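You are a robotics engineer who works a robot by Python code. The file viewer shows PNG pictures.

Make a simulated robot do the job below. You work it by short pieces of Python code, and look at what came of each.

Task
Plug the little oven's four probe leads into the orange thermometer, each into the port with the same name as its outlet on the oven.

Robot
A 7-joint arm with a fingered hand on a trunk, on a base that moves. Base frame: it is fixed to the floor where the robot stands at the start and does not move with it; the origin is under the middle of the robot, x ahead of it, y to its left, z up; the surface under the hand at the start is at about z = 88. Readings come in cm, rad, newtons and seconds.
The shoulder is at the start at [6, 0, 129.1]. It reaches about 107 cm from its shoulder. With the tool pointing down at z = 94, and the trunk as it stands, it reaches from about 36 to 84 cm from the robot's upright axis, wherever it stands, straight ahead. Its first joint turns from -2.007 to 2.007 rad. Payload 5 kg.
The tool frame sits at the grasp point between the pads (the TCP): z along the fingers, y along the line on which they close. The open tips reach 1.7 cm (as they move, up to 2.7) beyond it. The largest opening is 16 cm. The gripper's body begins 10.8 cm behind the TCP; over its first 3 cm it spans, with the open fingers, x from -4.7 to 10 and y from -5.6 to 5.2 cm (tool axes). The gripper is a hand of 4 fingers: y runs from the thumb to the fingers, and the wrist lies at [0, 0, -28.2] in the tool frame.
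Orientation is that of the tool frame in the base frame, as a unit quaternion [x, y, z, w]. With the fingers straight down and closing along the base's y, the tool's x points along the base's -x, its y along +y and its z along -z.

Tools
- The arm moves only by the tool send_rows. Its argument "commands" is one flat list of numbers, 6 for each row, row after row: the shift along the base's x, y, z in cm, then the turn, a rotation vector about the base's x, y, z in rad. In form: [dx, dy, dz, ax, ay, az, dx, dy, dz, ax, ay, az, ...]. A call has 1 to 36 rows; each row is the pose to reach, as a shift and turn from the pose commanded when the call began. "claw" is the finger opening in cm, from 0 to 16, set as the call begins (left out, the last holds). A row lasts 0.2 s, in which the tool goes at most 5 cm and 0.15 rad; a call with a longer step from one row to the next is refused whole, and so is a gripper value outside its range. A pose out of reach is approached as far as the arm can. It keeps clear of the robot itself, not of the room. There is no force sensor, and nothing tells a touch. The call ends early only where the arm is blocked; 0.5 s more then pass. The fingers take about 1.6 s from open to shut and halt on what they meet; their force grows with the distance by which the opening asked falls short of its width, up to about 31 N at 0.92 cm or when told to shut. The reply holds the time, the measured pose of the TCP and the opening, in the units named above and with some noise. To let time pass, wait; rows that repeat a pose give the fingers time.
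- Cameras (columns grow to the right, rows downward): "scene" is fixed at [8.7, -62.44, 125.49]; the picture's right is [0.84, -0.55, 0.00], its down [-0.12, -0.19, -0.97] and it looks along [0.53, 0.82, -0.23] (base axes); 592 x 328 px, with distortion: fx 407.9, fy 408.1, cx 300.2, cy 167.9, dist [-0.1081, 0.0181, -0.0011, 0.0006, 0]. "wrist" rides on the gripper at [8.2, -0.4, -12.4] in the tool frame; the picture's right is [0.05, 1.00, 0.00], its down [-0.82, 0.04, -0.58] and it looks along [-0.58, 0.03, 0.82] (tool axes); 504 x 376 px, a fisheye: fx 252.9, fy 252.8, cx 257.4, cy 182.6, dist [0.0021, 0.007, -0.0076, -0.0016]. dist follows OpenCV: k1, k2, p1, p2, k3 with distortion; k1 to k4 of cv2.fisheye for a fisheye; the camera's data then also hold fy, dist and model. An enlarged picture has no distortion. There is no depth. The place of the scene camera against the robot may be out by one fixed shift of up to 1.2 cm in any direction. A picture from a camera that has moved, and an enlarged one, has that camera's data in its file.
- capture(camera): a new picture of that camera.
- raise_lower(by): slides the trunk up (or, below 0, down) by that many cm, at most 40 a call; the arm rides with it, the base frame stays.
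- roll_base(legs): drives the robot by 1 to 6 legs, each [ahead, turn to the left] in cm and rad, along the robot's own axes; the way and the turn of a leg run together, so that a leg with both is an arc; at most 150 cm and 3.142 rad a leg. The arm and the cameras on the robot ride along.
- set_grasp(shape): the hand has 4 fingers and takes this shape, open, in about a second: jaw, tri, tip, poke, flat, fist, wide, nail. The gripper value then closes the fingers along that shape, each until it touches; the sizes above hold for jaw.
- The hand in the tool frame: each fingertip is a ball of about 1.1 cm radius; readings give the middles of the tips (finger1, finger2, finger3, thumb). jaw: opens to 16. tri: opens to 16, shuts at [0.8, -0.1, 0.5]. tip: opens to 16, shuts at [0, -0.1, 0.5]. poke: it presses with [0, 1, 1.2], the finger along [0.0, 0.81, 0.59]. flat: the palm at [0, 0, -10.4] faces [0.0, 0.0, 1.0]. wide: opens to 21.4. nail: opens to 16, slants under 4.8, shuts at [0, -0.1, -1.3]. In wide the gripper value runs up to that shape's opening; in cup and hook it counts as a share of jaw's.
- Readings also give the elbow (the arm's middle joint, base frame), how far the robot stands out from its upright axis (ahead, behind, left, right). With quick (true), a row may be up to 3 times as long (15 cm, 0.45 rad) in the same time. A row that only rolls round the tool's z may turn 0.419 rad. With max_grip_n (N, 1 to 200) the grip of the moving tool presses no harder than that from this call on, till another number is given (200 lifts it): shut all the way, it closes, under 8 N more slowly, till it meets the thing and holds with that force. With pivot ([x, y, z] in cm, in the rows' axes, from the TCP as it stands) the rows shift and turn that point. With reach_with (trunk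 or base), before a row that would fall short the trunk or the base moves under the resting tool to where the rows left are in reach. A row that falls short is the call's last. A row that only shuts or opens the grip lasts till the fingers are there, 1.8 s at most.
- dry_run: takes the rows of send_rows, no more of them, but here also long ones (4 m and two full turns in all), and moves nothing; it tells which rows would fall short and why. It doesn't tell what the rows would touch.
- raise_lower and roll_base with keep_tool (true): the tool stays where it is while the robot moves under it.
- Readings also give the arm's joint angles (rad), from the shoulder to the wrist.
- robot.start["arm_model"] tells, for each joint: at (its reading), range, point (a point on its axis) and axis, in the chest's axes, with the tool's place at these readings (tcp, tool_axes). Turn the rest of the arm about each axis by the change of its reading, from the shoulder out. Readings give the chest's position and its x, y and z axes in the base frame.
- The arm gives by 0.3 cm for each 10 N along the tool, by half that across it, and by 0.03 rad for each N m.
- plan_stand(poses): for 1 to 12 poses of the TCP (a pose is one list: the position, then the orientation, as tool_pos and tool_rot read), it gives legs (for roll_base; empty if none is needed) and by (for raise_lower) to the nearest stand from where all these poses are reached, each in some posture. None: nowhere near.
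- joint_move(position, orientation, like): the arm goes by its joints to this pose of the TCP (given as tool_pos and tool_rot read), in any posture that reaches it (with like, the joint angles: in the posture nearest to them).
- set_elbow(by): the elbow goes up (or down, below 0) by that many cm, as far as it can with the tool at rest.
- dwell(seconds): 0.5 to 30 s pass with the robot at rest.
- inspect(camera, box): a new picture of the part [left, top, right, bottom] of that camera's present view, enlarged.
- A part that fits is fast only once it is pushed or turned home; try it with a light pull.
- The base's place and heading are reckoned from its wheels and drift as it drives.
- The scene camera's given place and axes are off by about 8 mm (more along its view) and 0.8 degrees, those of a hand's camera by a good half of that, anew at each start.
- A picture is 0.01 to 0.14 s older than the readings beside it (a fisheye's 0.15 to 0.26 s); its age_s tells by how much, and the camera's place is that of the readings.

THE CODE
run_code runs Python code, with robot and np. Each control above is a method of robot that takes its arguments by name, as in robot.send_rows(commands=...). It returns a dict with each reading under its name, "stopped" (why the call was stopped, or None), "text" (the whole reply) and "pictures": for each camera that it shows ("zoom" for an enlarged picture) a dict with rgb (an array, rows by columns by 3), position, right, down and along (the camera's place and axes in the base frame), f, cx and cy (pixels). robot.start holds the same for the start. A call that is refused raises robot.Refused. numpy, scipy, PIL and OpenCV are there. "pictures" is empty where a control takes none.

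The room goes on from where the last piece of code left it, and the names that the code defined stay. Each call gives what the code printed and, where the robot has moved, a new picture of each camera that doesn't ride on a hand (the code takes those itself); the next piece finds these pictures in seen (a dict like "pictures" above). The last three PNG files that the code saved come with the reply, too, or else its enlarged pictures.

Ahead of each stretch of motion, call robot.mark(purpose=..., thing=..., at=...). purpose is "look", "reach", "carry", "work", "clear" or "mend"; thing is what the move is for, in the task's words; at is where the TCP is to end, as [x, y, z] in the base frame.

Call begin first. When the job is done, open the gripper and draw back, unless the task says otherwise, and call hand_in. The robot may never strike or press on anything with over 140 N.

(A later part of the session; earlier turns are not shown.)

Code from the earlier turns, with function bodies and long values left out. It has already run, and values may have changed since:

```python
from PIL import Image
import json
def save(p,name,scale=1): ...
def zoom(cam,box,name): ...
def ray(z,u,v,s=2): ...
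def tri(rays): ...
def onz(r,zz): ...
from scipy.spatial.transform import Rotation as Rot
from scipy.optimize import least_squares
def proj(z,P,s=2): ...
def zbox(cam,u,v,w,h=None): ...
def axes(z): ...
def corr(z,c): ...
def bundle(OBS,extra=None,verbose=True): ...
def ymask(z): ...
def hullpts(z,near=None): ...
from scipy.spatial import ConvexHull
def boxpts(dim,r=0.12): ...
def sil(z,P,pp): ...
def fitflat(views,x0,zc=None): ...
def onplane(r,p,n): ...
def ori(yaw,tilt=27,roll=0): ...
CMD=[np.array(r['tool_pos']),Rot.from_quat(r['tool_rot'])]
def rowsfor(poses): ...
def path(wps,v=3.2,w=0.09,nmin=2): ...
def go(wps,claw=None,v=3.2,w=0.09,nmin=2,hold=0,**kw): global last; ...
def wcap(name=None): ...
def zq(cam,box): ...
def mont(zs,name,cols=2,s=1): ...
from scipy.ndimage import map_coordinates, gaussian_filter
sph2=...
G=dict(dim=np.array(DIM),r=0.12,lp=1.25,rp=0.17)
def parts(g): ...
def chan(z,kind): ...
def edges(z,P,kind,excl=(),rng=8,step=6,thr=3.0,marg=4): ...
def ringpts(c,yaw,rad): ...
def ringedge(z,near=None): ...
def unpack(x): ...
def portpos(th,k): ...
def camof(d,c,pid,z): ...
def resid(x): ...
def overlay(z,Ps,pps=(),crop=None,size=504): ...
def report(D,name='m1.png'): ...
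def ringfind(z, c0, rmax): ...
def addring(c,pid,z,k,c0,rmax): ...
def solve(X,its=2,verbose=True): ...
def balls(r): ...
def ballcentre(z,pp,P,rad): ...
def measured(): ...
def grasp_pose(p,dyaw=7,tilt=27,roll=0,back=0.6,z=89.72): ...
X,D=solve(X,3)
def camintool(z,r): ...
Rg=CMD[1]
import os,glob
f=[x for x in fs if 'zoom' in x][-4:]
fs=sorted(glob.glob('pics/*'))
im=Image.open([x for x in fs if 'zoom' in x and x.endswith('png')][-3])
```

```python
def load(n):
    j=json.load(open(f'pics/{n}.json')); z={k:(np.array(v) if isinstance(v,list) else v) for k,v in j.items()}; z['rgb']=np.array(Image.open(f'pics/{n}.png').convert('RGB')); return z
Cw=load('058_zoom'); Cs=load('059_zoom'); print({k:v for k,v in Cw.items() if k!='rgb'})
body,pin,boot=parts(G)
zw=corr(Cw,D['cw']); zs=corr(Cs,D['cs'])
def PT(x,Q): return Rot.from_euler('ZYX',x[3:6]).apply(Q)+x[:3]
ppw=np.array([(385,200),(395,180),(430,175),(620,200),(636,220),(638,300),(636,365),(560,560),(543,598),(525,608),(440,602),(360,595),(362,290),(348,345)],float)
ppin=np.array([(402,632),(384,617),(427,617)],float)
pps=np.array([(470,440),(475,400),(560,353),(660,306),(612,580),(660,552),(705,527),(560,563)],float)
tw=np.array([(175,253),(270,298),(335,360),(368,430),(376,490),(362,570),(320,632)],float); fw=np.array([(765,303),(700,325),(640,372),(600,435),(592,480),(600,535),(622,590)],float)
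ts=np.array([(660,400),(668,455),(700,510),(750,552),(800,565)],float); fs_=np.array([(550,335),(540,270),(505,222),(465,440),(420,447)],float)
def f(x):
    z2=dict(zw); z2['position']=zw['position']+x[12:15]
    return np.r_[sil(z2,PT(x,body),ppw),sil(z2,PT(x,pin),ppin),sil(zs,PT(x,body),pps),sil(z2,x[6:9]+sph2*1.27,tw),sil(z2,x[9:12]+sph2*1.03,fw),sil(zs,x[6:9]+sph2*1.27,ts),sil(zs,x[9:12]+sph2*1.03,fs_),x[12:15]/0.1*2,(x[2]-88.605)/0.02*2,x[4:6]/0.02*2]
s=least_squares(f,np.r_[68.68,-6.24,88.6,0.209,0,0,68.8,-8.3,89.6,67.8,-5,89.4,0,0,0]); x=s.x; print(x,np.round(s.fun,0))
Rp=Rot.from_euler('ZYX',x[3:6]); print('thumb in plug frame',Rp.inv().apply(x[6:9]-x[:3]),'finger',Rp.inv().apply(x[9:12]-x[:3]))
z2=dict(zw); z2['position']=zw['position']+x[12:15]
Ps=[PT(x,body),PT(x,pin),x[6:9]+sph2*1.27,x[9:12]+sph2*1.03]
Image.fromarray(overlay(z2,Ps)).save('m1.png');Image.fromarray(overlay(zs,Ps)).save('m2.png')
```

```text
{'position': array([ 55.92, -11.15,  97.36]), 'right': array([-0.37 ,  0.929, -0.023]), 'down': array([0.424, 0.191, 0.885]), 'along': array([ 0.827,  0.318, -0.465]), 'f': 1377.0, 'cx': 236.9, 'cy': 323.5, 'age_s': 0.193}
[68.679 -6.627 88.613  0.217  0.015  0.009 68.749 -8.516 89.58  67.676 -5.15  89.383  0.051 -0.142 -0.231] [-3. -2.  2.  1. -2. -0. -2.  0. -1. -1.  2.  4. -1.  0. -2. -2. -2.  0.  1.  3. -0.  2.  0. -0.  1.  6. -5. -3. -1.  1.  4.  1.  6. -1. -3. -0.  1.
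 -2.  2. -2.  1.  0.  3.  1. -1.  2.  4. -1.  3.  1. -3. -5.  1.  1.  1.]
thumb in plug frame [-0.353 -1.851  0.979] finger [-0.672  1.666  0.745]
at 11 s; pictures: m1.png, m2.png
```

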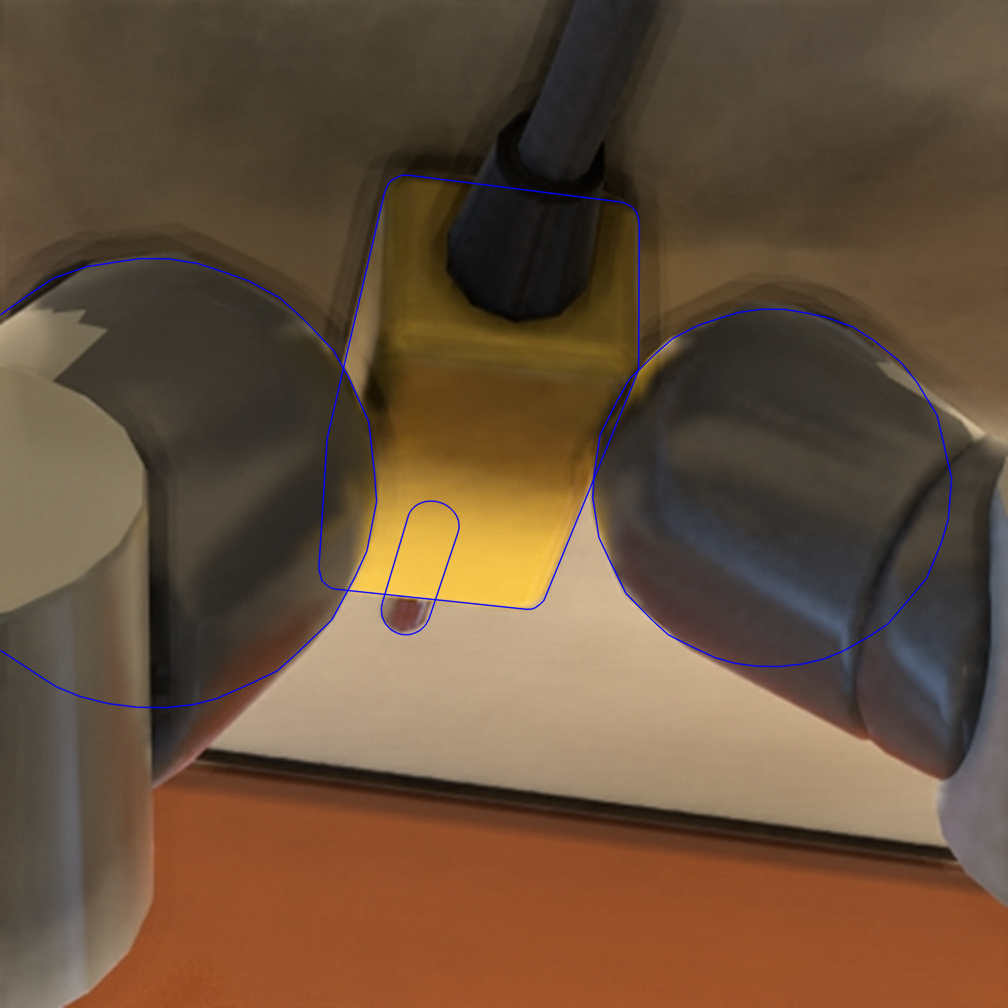

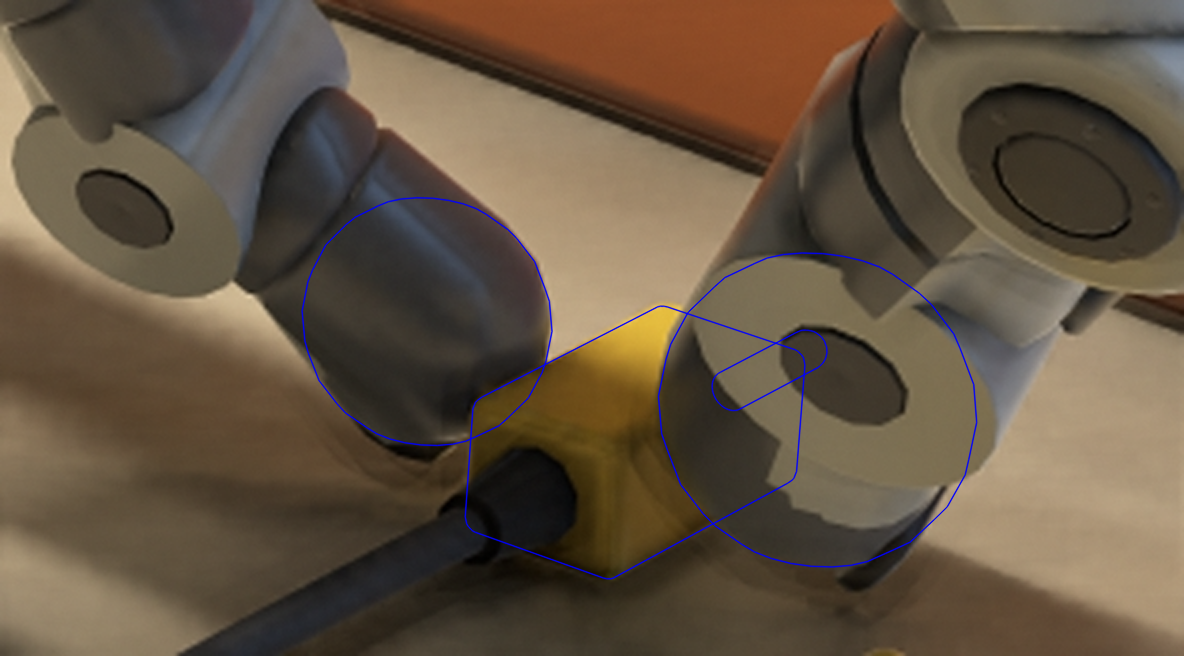

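```python
def fitplug_flat(nm,x0,zs_,rng=25):
    x=np.array(x0,float); body,pin,boot=parts(G)
    for rg in (rng,10,6):
        T=lambda x,Q:Rot.from_euler('z',x[2]).apply(Q)+[x[0],x[1],D['tz']+D['dim'][2]/2]
        E=[edges(z,T(x,body),'y',[T(x,boot)]+ex,rng=rg,thr=1.5) for z,ex in zs_]
        s=least_squares(lambda x:np.concatenate([sil(z,T(x,body),e) for (z,_),e in zip(zs_,E)]),x,loss='soft_l1',f_scale=1.5); x=s.x
    print(nm,x,'yaw deg',np.degrees(x[2]),np.abs(s.fun).mean(),[len(e) for e in E])
    return x,[overlay(z,[T(x,body),T(x,pin)],[e],1.3) for (z,_),e in zip(zs_,E)]
zs_=corr(zq('scene',zbox('s',390,245,50,28)),D['cs'])
x,e=fitflat([(zs_,hullpts(zs_,[592,328]))],[68.6,-6.3,0.3,88.6],88.605); print(x,e)
x,ims=fitplug_flat('MOUTH',x[:3],[(zs_,[])],10); D['pl']['MOUTH']=x
mont(ims,'m1.png',1); w=wcap('w.png')
```

```text
[68.729 -7.018  0.296 88.6  ] 1.8293799278136302
MOUTH [68.8   -6.961  0.323] yaw deg 18.533317316940057 0.7475227863377549 [98]
at 11 s; pictures: m1.png, w.png
```

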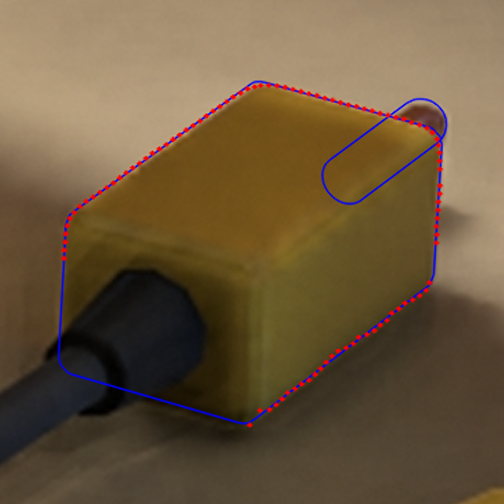

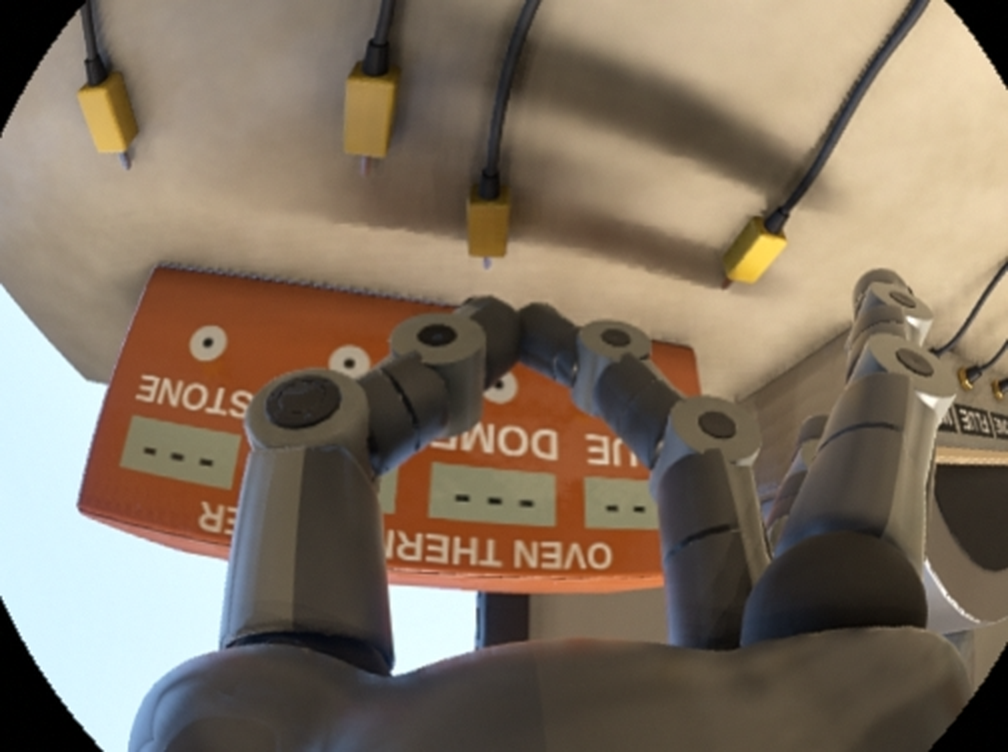

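```python
def grasp_pose(p,tilt=35,roll=0.6,back=0.72,z=89.93,dyaw=0):
    R=ori(np.degrees(p[2])+dyaw,tilt,roll)
    c=np.array([p[0]-back*np.cos(p[2]),p[1]-back*np.sin(p[2]),0])-R.apply([0,-0.15,0.56]); c[2]=z
    return c,R
c,R=grasp_pose(D['pl']['MOUTH']); print(c)
off=np.array([0.1,0.0,0])
print(robot.dry_run(commands=rowsfor([(c,R)]))['text'])
robot.mark(purpose='mend',thing='MOUTH probe plug',at=[float(v) for v in c])
r=go([(c-off+[0,0,2.0],R),(c-off,R)],claw=2.7,v=1.2,w=0.06)
print(r['joint angles'])
E_pl=zoom('wrist',[215,125,305,215],'m1.png')
E_sc=zoom('scene',[365,228,415,256],'m2.png')
w=wcap('w.png')
```

```text
[67.766 -7.154 89.93 ]
every row is in reach
fingertips at the last pose, as now bent (base frame): [[61.7, 2.7, 88.7], [68.0, -6.5, 89.4], [66.3, 4.3, 92.2], [68.4, -8.0, 89.5]]
7 rows t 12.6 stopped None pos [67.75, -7.03, 89.99] err [0.084 0.124 0.06 ] roterr deg [-0.016 -0.134 -0.011] open 2.73 tips [[3.04, 12.47, -1.47], [0.05, 2.4, 0.56], [-2.96, 12.35, -1.59], [0.08, -2.46, 0.36]]
[0.756, 1.04, 0.576, 1.934, 0.215, -0.208, -2.552]
at 13 s; pictures: scene, m1.png, m2.png, w.png
```

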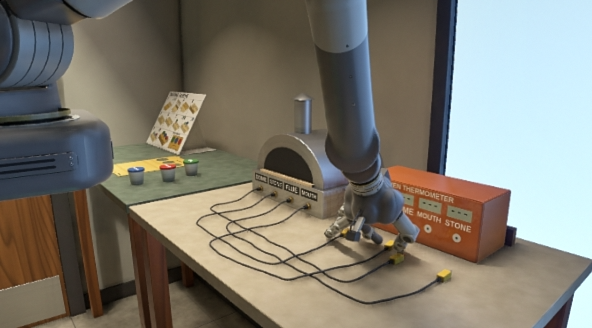

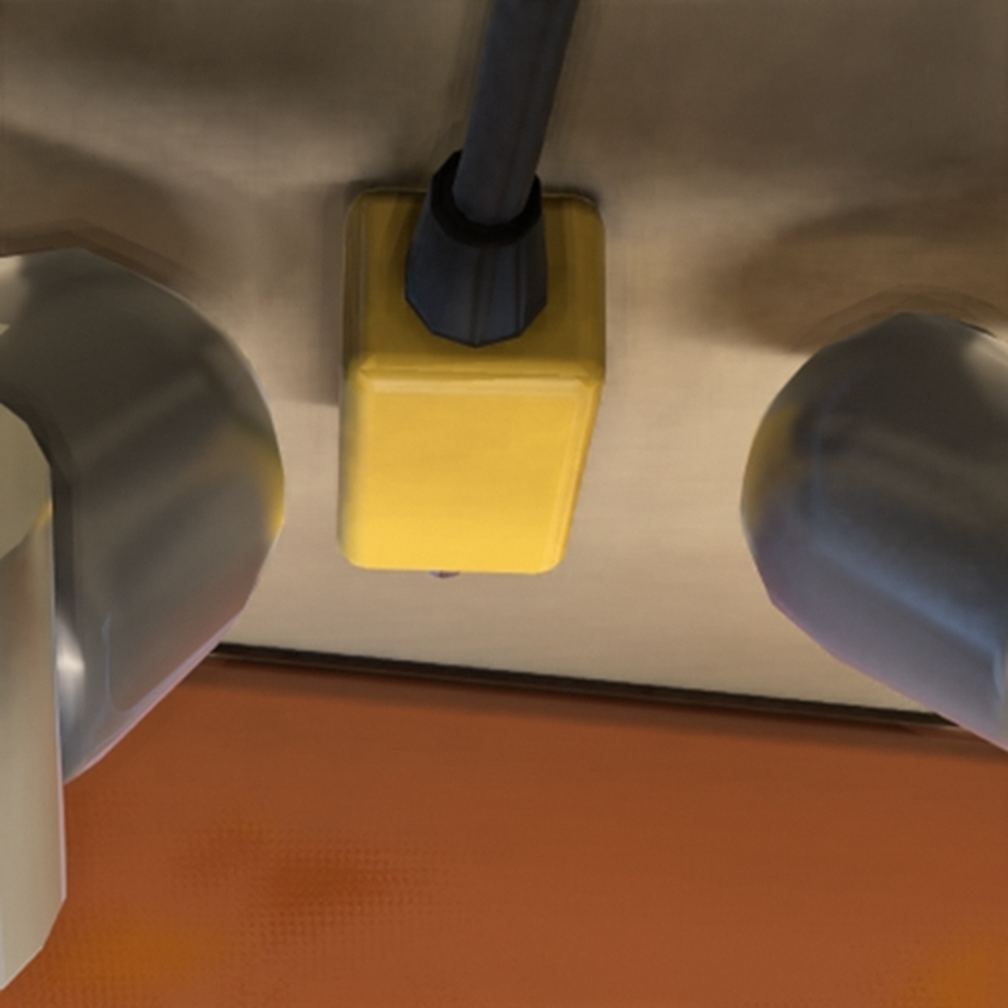

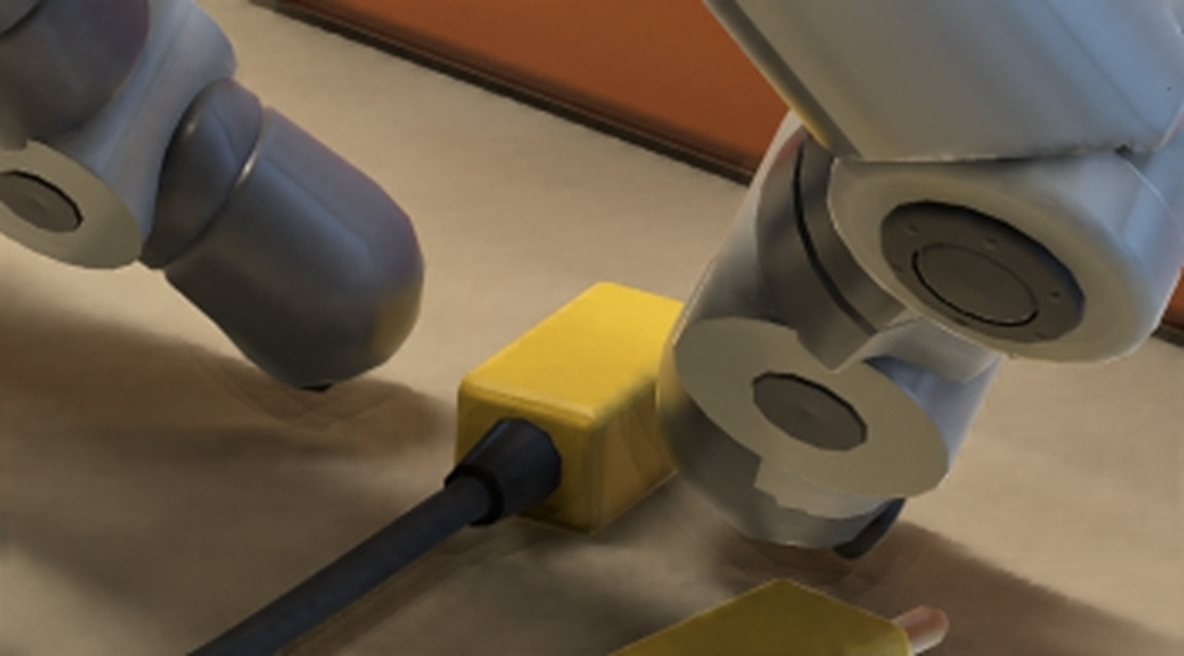

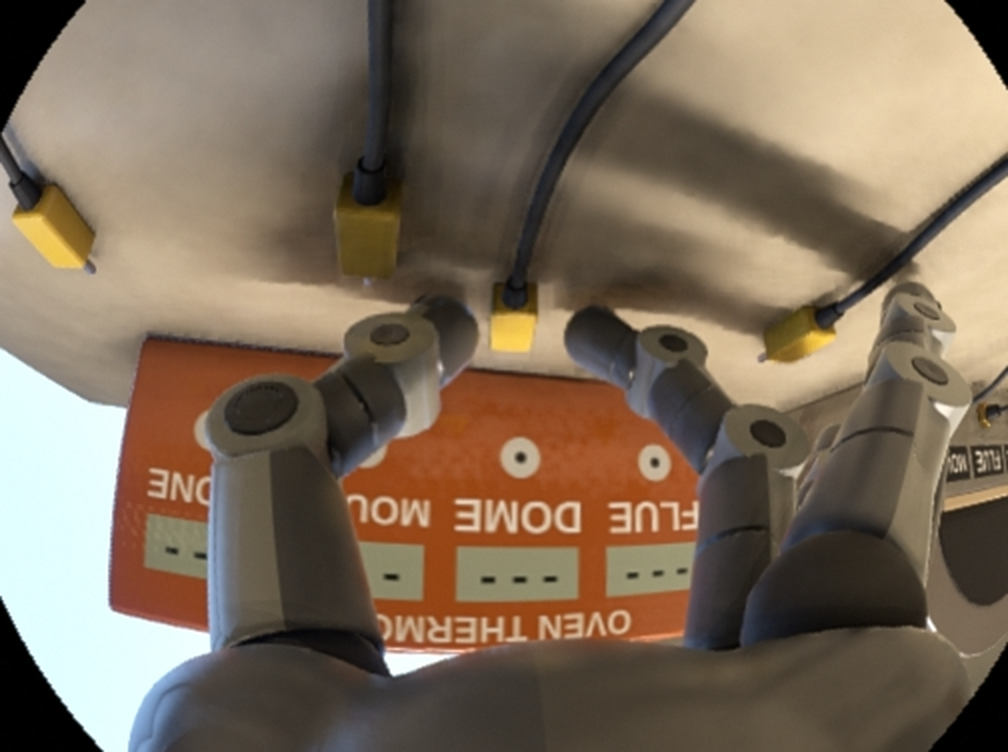

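```python
def arcfit(z,P,rad,a0,a1,rng=20):
    # ball outline between image angles a0..a1 (deg); returns the centre moved across the line of sight
    im=z['rgb'].astype(float); c=gaussian_filter(im.mean(2),1.0)
    for rg in (rng,8):
        q0=proj(z,P)[0]; q=proj(z,P+sph2*rad); h=ConvexHull(q); out=[]
        for a in np.radians(np.linspace(a0,a1,30)):
            nv=np.array([np.cos(a),np.sin(a)]); den=h.equations[:,:2]@nv; t=np.min((-(h.equations[:,:2]@q0+h.equations[:,2])/den)[den>1e-6])
            o=t+np.arange(-rg,rg,.5); xy=(q0+o[:,None]*nv+.5)/2-.5
            g=np.abs(np.gradient(map_coordinates(c,[xy[:,1],xy[:,0]],order=1,mode='nearest'))); out.append(q0+o[np.argmax(g)]*nv)
        out=np.array(out)
        s=least_squares(lambda x:sil(z,P+x[0]*z['right']+x[1]*z['down']+sph2*rad,out),[0,0],loss='soft_l1',f_scale=2)
        P=P+s.x[0]*z['right']+s.x[1]*z['down']
    return P,out
TCAM=(np.array([8.18,-0.42,-12.34]),Rot.from_rotvec([-0.491,-0.4665,1.4675]))
def toolfromcam(z,cw):
    # tool pose from a corrected wrist camera
    M=axes(z)@Rot.from_rotvec(cw[3:]).as_matrix().T; p=z['position']-M@cw[:3]
    R=Rot.from_matrix(M)*TCAM[1].inv(); return p-R.apply(TCAM[0]),R
def refine_cam(ringnames,verbose=True):
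    w=wcap(); wc=corr(w,D['cw']); obs=[]
    for k in ringnames:
        uv=fish(wc,portpos(D['th'],k))
        z=zq('wrist',zbox('w',uv[0],uv[1],50)); zc=corr(z,D['cw']); c0=proj(zc,portpos(D['th'],k))[0]
        rr=np.ptp(proj(zc,ringpts(portpos(D['th'],k),D['th'][3],D['th'][5])),axis=0).max()/2
        pp,cc,ab,e=ringfind(z,c0,rr*1.2); obs.append((z,k,pp))
    def f(x): return np.concatenate([sil(corr(z,D['cw']+x),ringpts(portpos(D['th'],k),D['th'][3],D['th'][5]),pp)/np.sqrt(len(pp)/8) for z,k,pp in obs]+[x/np.array([.07]*3+[.0015]*3)])
    s=least_squares(f,np.zeros(6),loss='soft_l1')
    if verbose: print('cam dp',s.x,'cost',round(s.cost,2))
    return D['cw']+s.x
def fish(w,P):
    v=axes(w).T@(P-w['position']); r=np.hypot(v[0],v[1]); th=np.arctan2(r,v[2]); k=w['dist']
    td=th*(1+k[0]*th**2+k[1]*th**4+k[2]*th**6+k[3]*th**8)
    return np.array([w['cx']+w['f']*td*v[0]/r,w['cy']+w['fy']*td*v[1]/r])
cwE=refine_cam(['DOME','FLUE'])
zw=corr(E_pl,cwE); tp,tR=toolfromcam(zw,cwE); print('tool by vision',tp,'cmd',CMD[0])
x,ims=fitplug_flat('MOUTH',D['pl']['MOUTH'],[(zw,[])],25)
tb,o1=arcfit(zw,tp+tR.apply([0,-2.5,0.38]),1.27,-80,45,30); fb,o2=arcfit(zw,tp+tR.apply([0,2.35,0.66]),1.03,130,265,30)
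print('thumb',tb,tR.inv().apply(tb-tp),'finger',fb,tR.inv().apply(fb-tp))
Rp=Rot.from_euler('z',x[2]); pc=np.array([x[0],x[1],88.605]); print(Rp.inv().apply(tb-pc),Rp.inv().apply(fb-pc))
Image.fromarray(overlay(zw,[tb+sph2*1.27,fb+sph2*1.03,Rp.apply(parts(G)[0])+pc],[o1,o2])).save('m1.png')
```

```text
cam dp [ 0.008 -0.099 -0.026  0.     0.     0.006] cost 8.32
tool by vision [67.775 -7.119 90.013] cmd [67.666 -7.154 89.93 ]
MOUTH [68.791 -6.959  0.328] yaw deg 18.764968146365188 1.733921353673831 [151]
thumb [68.752 -9.432 89.586] [ 0.085 -2.507  0.441] finger [67.331 -4.669 89.457] [0.032 2.459 0.678]
[-0.833 -2.329  0.981] [-0.646  2.638  0.852]
at 13 s; pictures: m1.png
```

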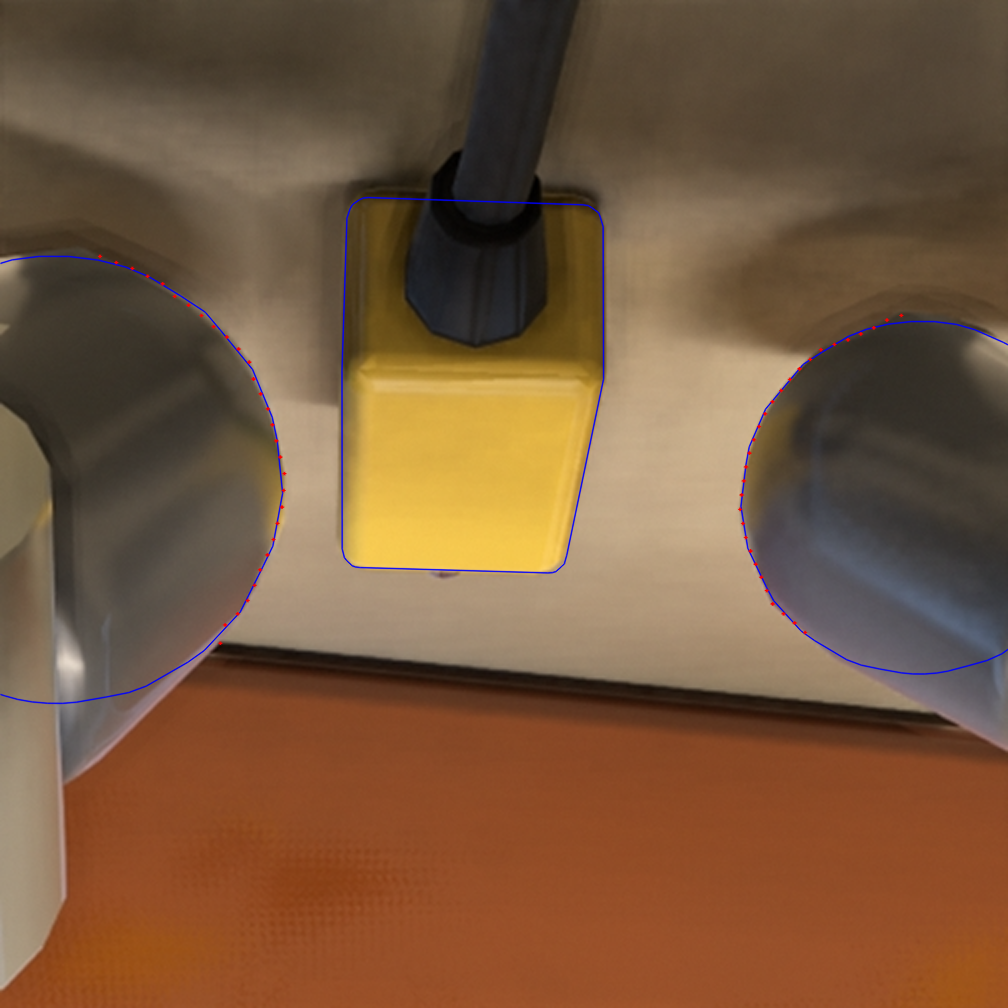

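```python
R2=ori(18.7,35,-0.4)
r=go([(CMD[0]+[0.03,-0.08,-0.16],R2)],nmin=1,hold=0)
r=go([(CMD[0],R2)],claw=0,max_grip_n=6,nmin=1)
F_pl=zoom('wrist',[215,125,305,215],'m1.png')
F_sc=zoom('scene',[365,228,415,256],'m2.png')
```

```text
1 rows t 13.3 stopped None pos [67.82, -7.04, 89.85] err [0.124 0.194 0.08 ] roterr deg [-0.208 -0.259 -0.187] open 2.74 tips [[3.04, 12.47, -1.47], [0.05, 2.4, 0.56], [-2.96, 12.35, -1.59], [0.08, -2.46, 0.36]]
1 rows t 15.0 stopped None pos [67.8, -7.07, 89.99] err [0.104 0.164 0.22 ] roterr deg [-0.026 -0.229 -0.011] open 0.83 tips [[2.98, 11.8, -0.88], [-0.02, 1.27, 0.63], [-3.05, 11.32, -0.48], [-0.03, -2.01, 0.55]]
at 15 s; pictures: scene, m1.png, m2.png
```

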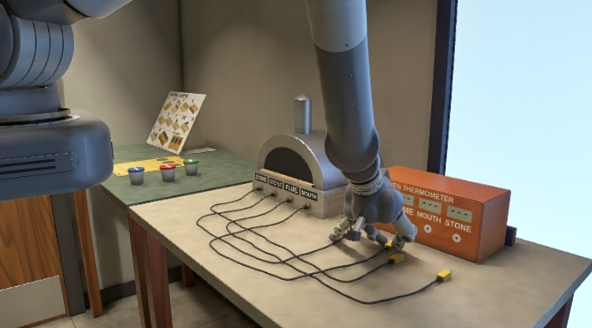

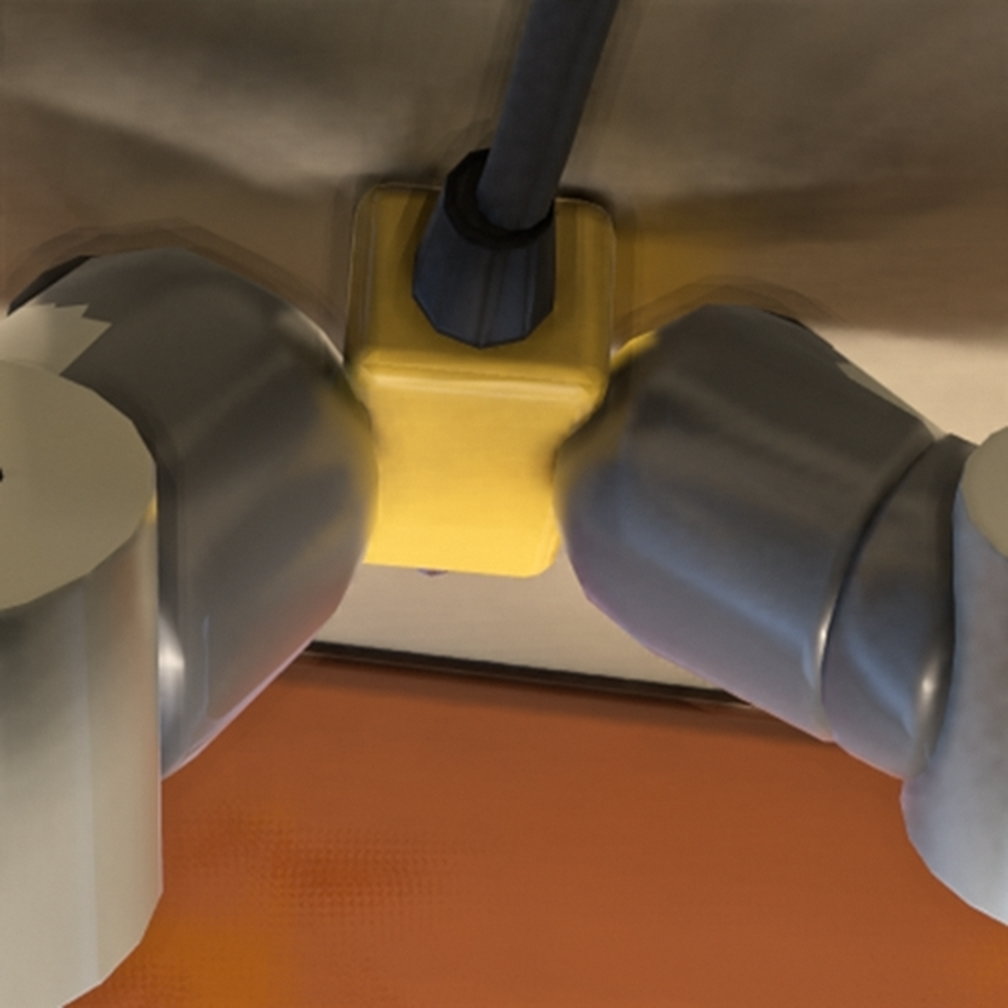

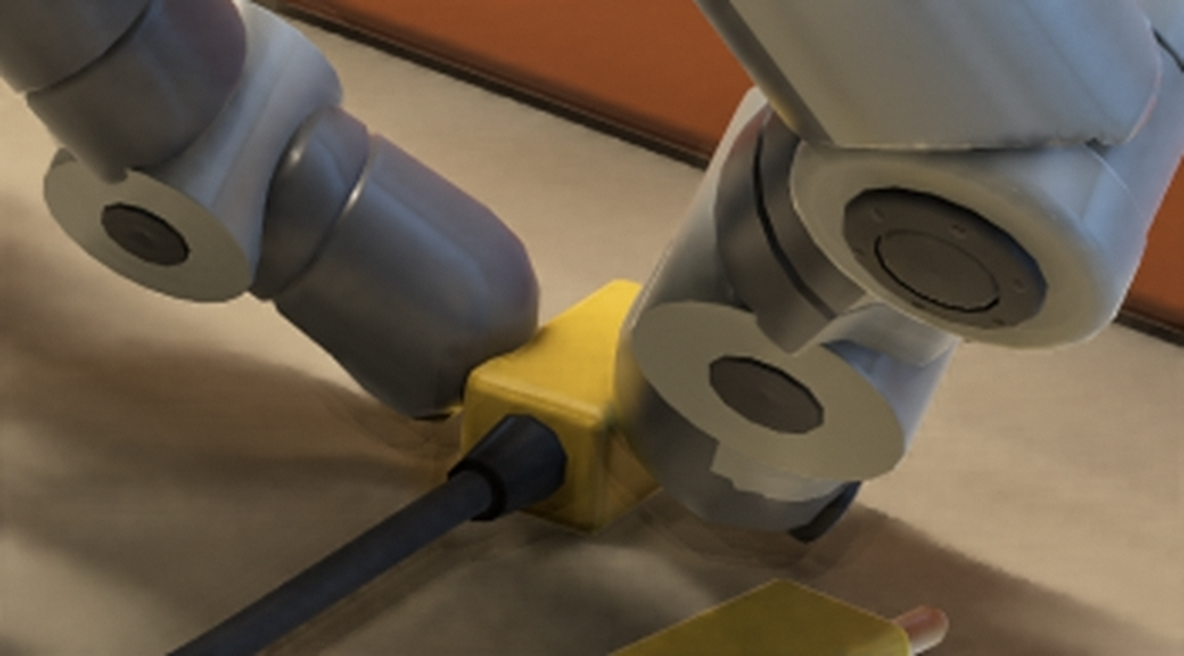

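```python
cwF=refine_cam(['DOME','FLUE'])
zw=corr(F_pl,cwF); tp,tR=toolfromcam(zw,cwF); print('tool by vision',tp,'cmd',CMD[0])
zs=corr(F_sc,D['cs']); body,pin,boot=parts(G)
ppw=np.array([(356,210),(375,185),(420,185),(590,200),(613,225),(612,300),(610,350),(552,562),(535,576),(470,571),(380,564),(351,280),(346,350)],float)
pps=np.array([(462,430),(467,378),(560,317),(618,281),(595,532),(630,510),(655,493),(545,520)],float)
tw=np.array([(180,250),(275,298),(335,358),(368,420),(378,485),(366,550),(335,612)],float); fw=np.array([(725,304),(670,322),(610,378),(570,425),(555,475),(562,535),(588,595)],float)
ts=np.array([(617,370),(622,430),(650,487),(700,520),(760,531)],float); fs_=np.array([(538,305),(525,250),(490,207),(400,410),(355,378)],float)
def f(x):
    return np.r_[sil(zw,PT(x,body),ppw),sil(zs,PT(x,body),pps)/2,sil(zw,x[6:9]+sph2*1.27,tw),sil(zw,x[9:12]+sph2*1.03,fw),sil(zs,x[6:9]+sph2*1.27,ts)/2,sil(zs,x[9:12]+sph2*1.03,fs_)/2,x[4:6]/0.04*2]
s=least_squares(f,np.r_[68.8,-6.96,88.6,0.32,0,0,68.7,-8.8,89.6,67.6,-5.6,89.4]); x=s.x; print(x,np.round(s.fun,0))
Rp=Rot.from_euler('ZYX',x[3:6]); print('thumb in plug frame',Rp.inv().apply(x[6:9]-x[:3]),'finger',Rp.inv().apply(x[9:12]-x[:3]))
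print('in tool',tR.inv().apply(x[6:9]-tp),tR.inv().apply(x[9:12]-tp))
Ps=[PT(x,body),PT(x,pin),x[6:9]+sph2*1.27,x[9:12]+sph2*1.03]
Image.fromarray(overlay(zw,Ps)).save('m1.png');Image.fromarray(overlay(zs,Ps)).save('m2.png')
z=zoom('scene',[322,222,362,245],'m3.png')
print(open('now.json').read()[:1500])
```

```text
cam dp [ 0.005 -0.09  -0.179  0.001  0.    -0.001] cost 15.57
tool by vision [67.835 -7.249 90.069] cmd [67.696 -7.234 89.77 ]
[68.662 -7.21  88.717  0.286 -0.02   0.013 68.478 -9.131 89.712 67.576 -5.915 89.536] [  1.  -1.   1.   1.  -1.   0.  -0.  -1.   1.   0.   0.  -0.  -2.   0.   1.  -1.  -1.  -1.  -0.   0.  -0.   5.  -5.  -4.  -0.   3.   1.   3.   8.
   2. -10.  -1.   3.  -0.   3.  -4.  -0.   4.   4.   4.   0.   1.   3.   0.  -3.  -1.   1.]
thumb in plug frame [-0.699 -1.778  1.031] finger [-0.659  1.559  0.812]
in tool [ 0.205 -1.986  0.309] [0.156 1.351 0.532]
{"scene": "pics/080_scene"}
at 15 s; pictures: m1.png, m2.png, m3.png
```

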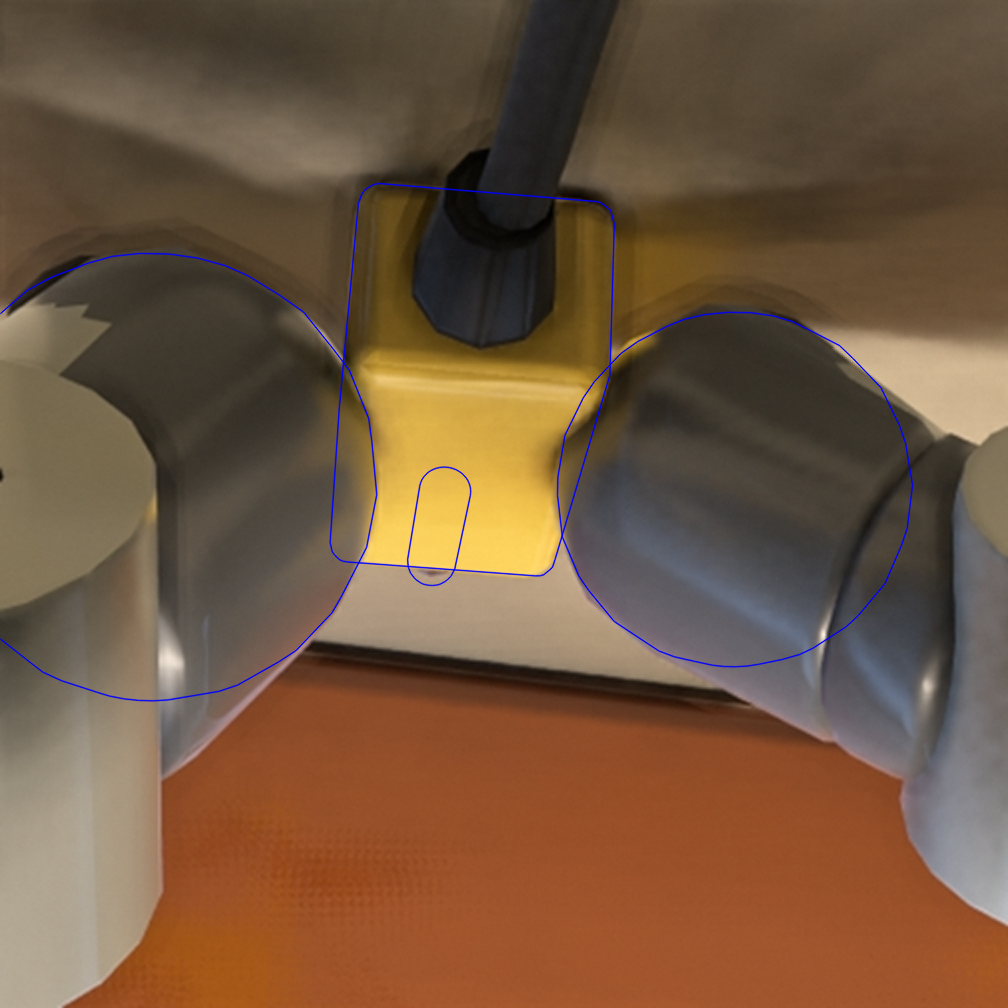

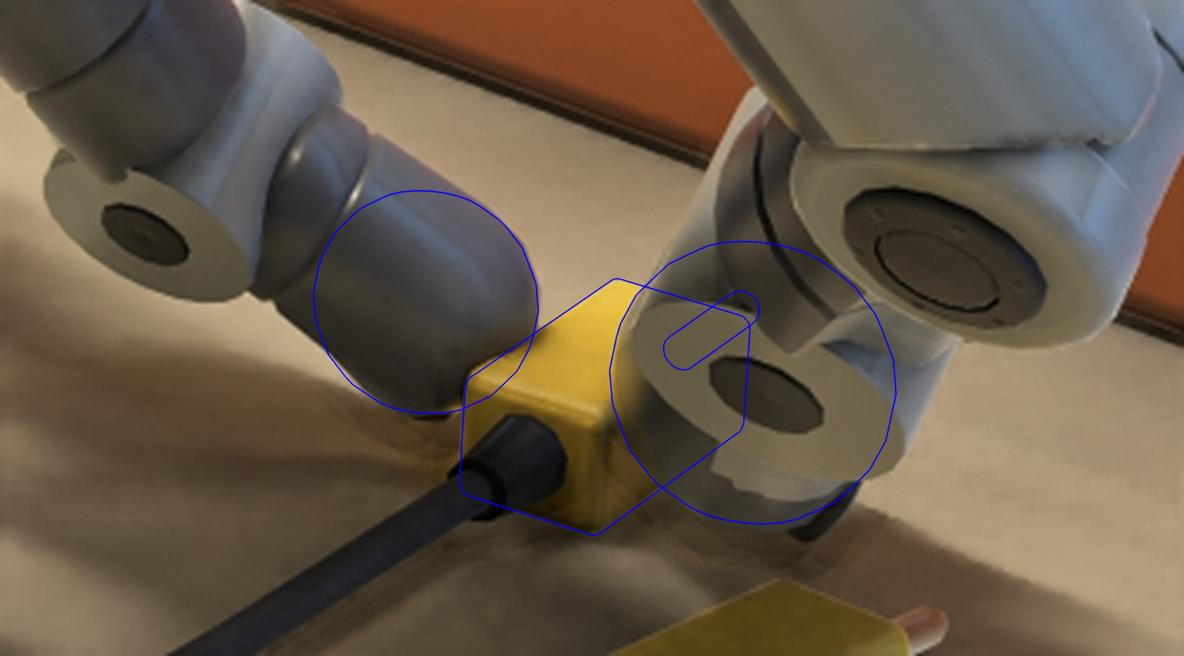

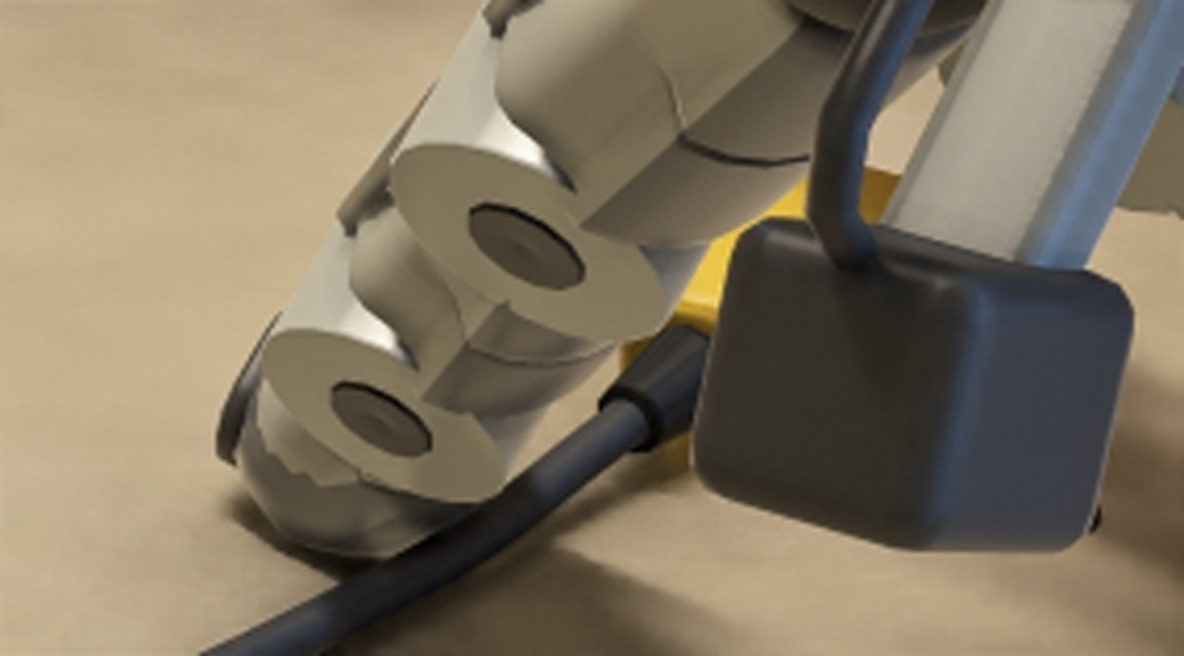

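```python
R2=ori(17.5,35,-0.2)
r=go([(CMD[0],R2)],claw=1.8,nmin=1)
r=go([(CMD[0],R2)],claw=1.0,nmin=1)
F_pl=zoom('wrist',[215,125,305,215],'m1.png')
F_sc=zoom('scene',[365,228,415,256],'m2.png')
```

```text
1 rows t 16.1 stopped None pos [67.89, -7.18, 90.0] err [0.194 0.054 0.23 ] roterr deg [ 0.265 -0.183  0.376] open 1.51 tips [[2.98, 11.8, -0.88], [0.09, 1.86, 0.53], [-3.02, 11.38, -0.63], [-0.03, -2.02, 0.36]]
1 rows t 17.2 stopped None pos [67.64, -6.95, 89.97] err [-0.056  0.284  0.2  ] roterr deg [1.097 0.347 0.164] open 1.52 tips [[2.94, 11.33, -0.51], [0.03, 1.49, 0.48], [-3.04, 10.84, -0.09], [0.02, -1.85, 0.42]]
at 18 s; pictures: scene, m1.png, m2.png
```

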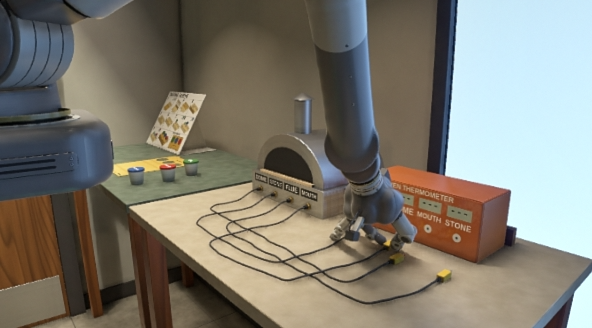

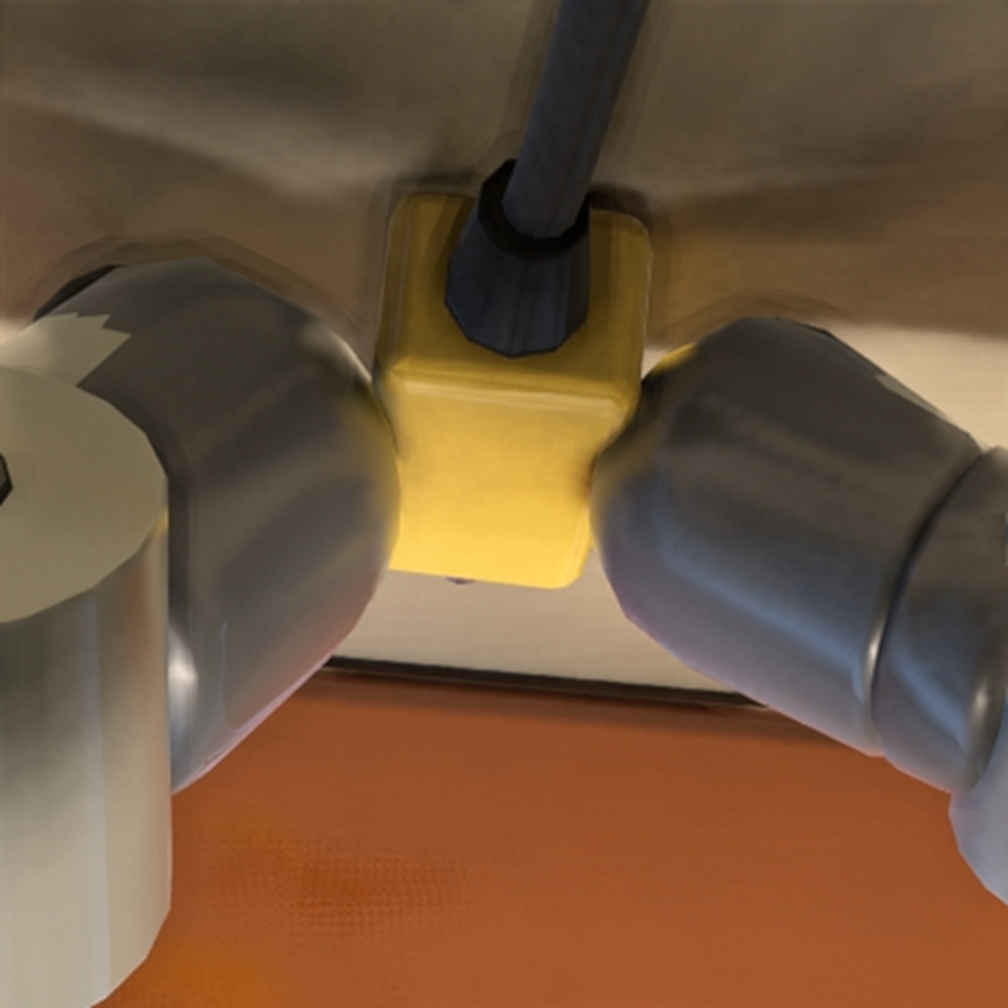

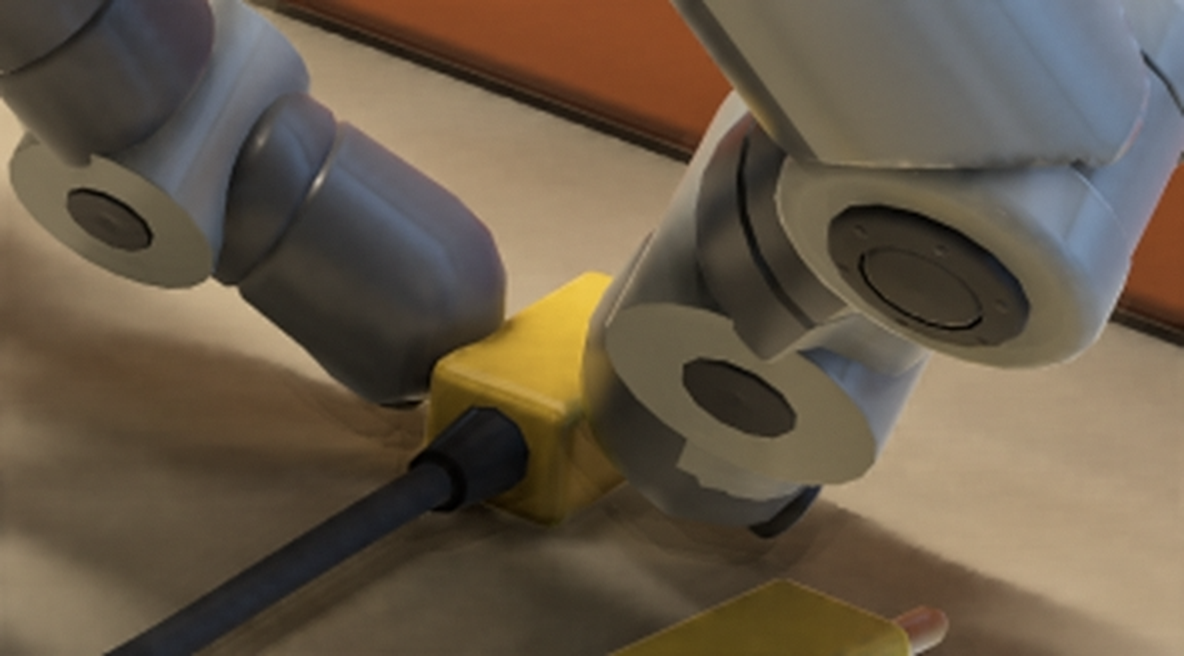

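```python
robot.mark(purpose='carry',thing='MOUTH probe plug',at=[71.0,-11.2,93.6])
r=go([(CMD[0]+[0,0,2.6],CMD[1])],v=0.9)
F_pl=zoom('wrist',[215,125,305,215],'m1.png')
F_sc=zoom('scene',[360,215,420,249],'m2.png')
```

```text
5 rows t 18.8 stopped None pos [67.9, -7.19, 92.25] err [ 0.204  0.044 -0.12 ] roterr deg [ 0.203 -0.047  0.114] open 1.28 tips [[2.89, 10.68, -0.15], [0.06, 1.62, 0.62], [-2.99, 10.72, -0.25], [-0.09, -1.81, 0.44]]
at 19 s; pictures: scene, m1.png, m2.png
```

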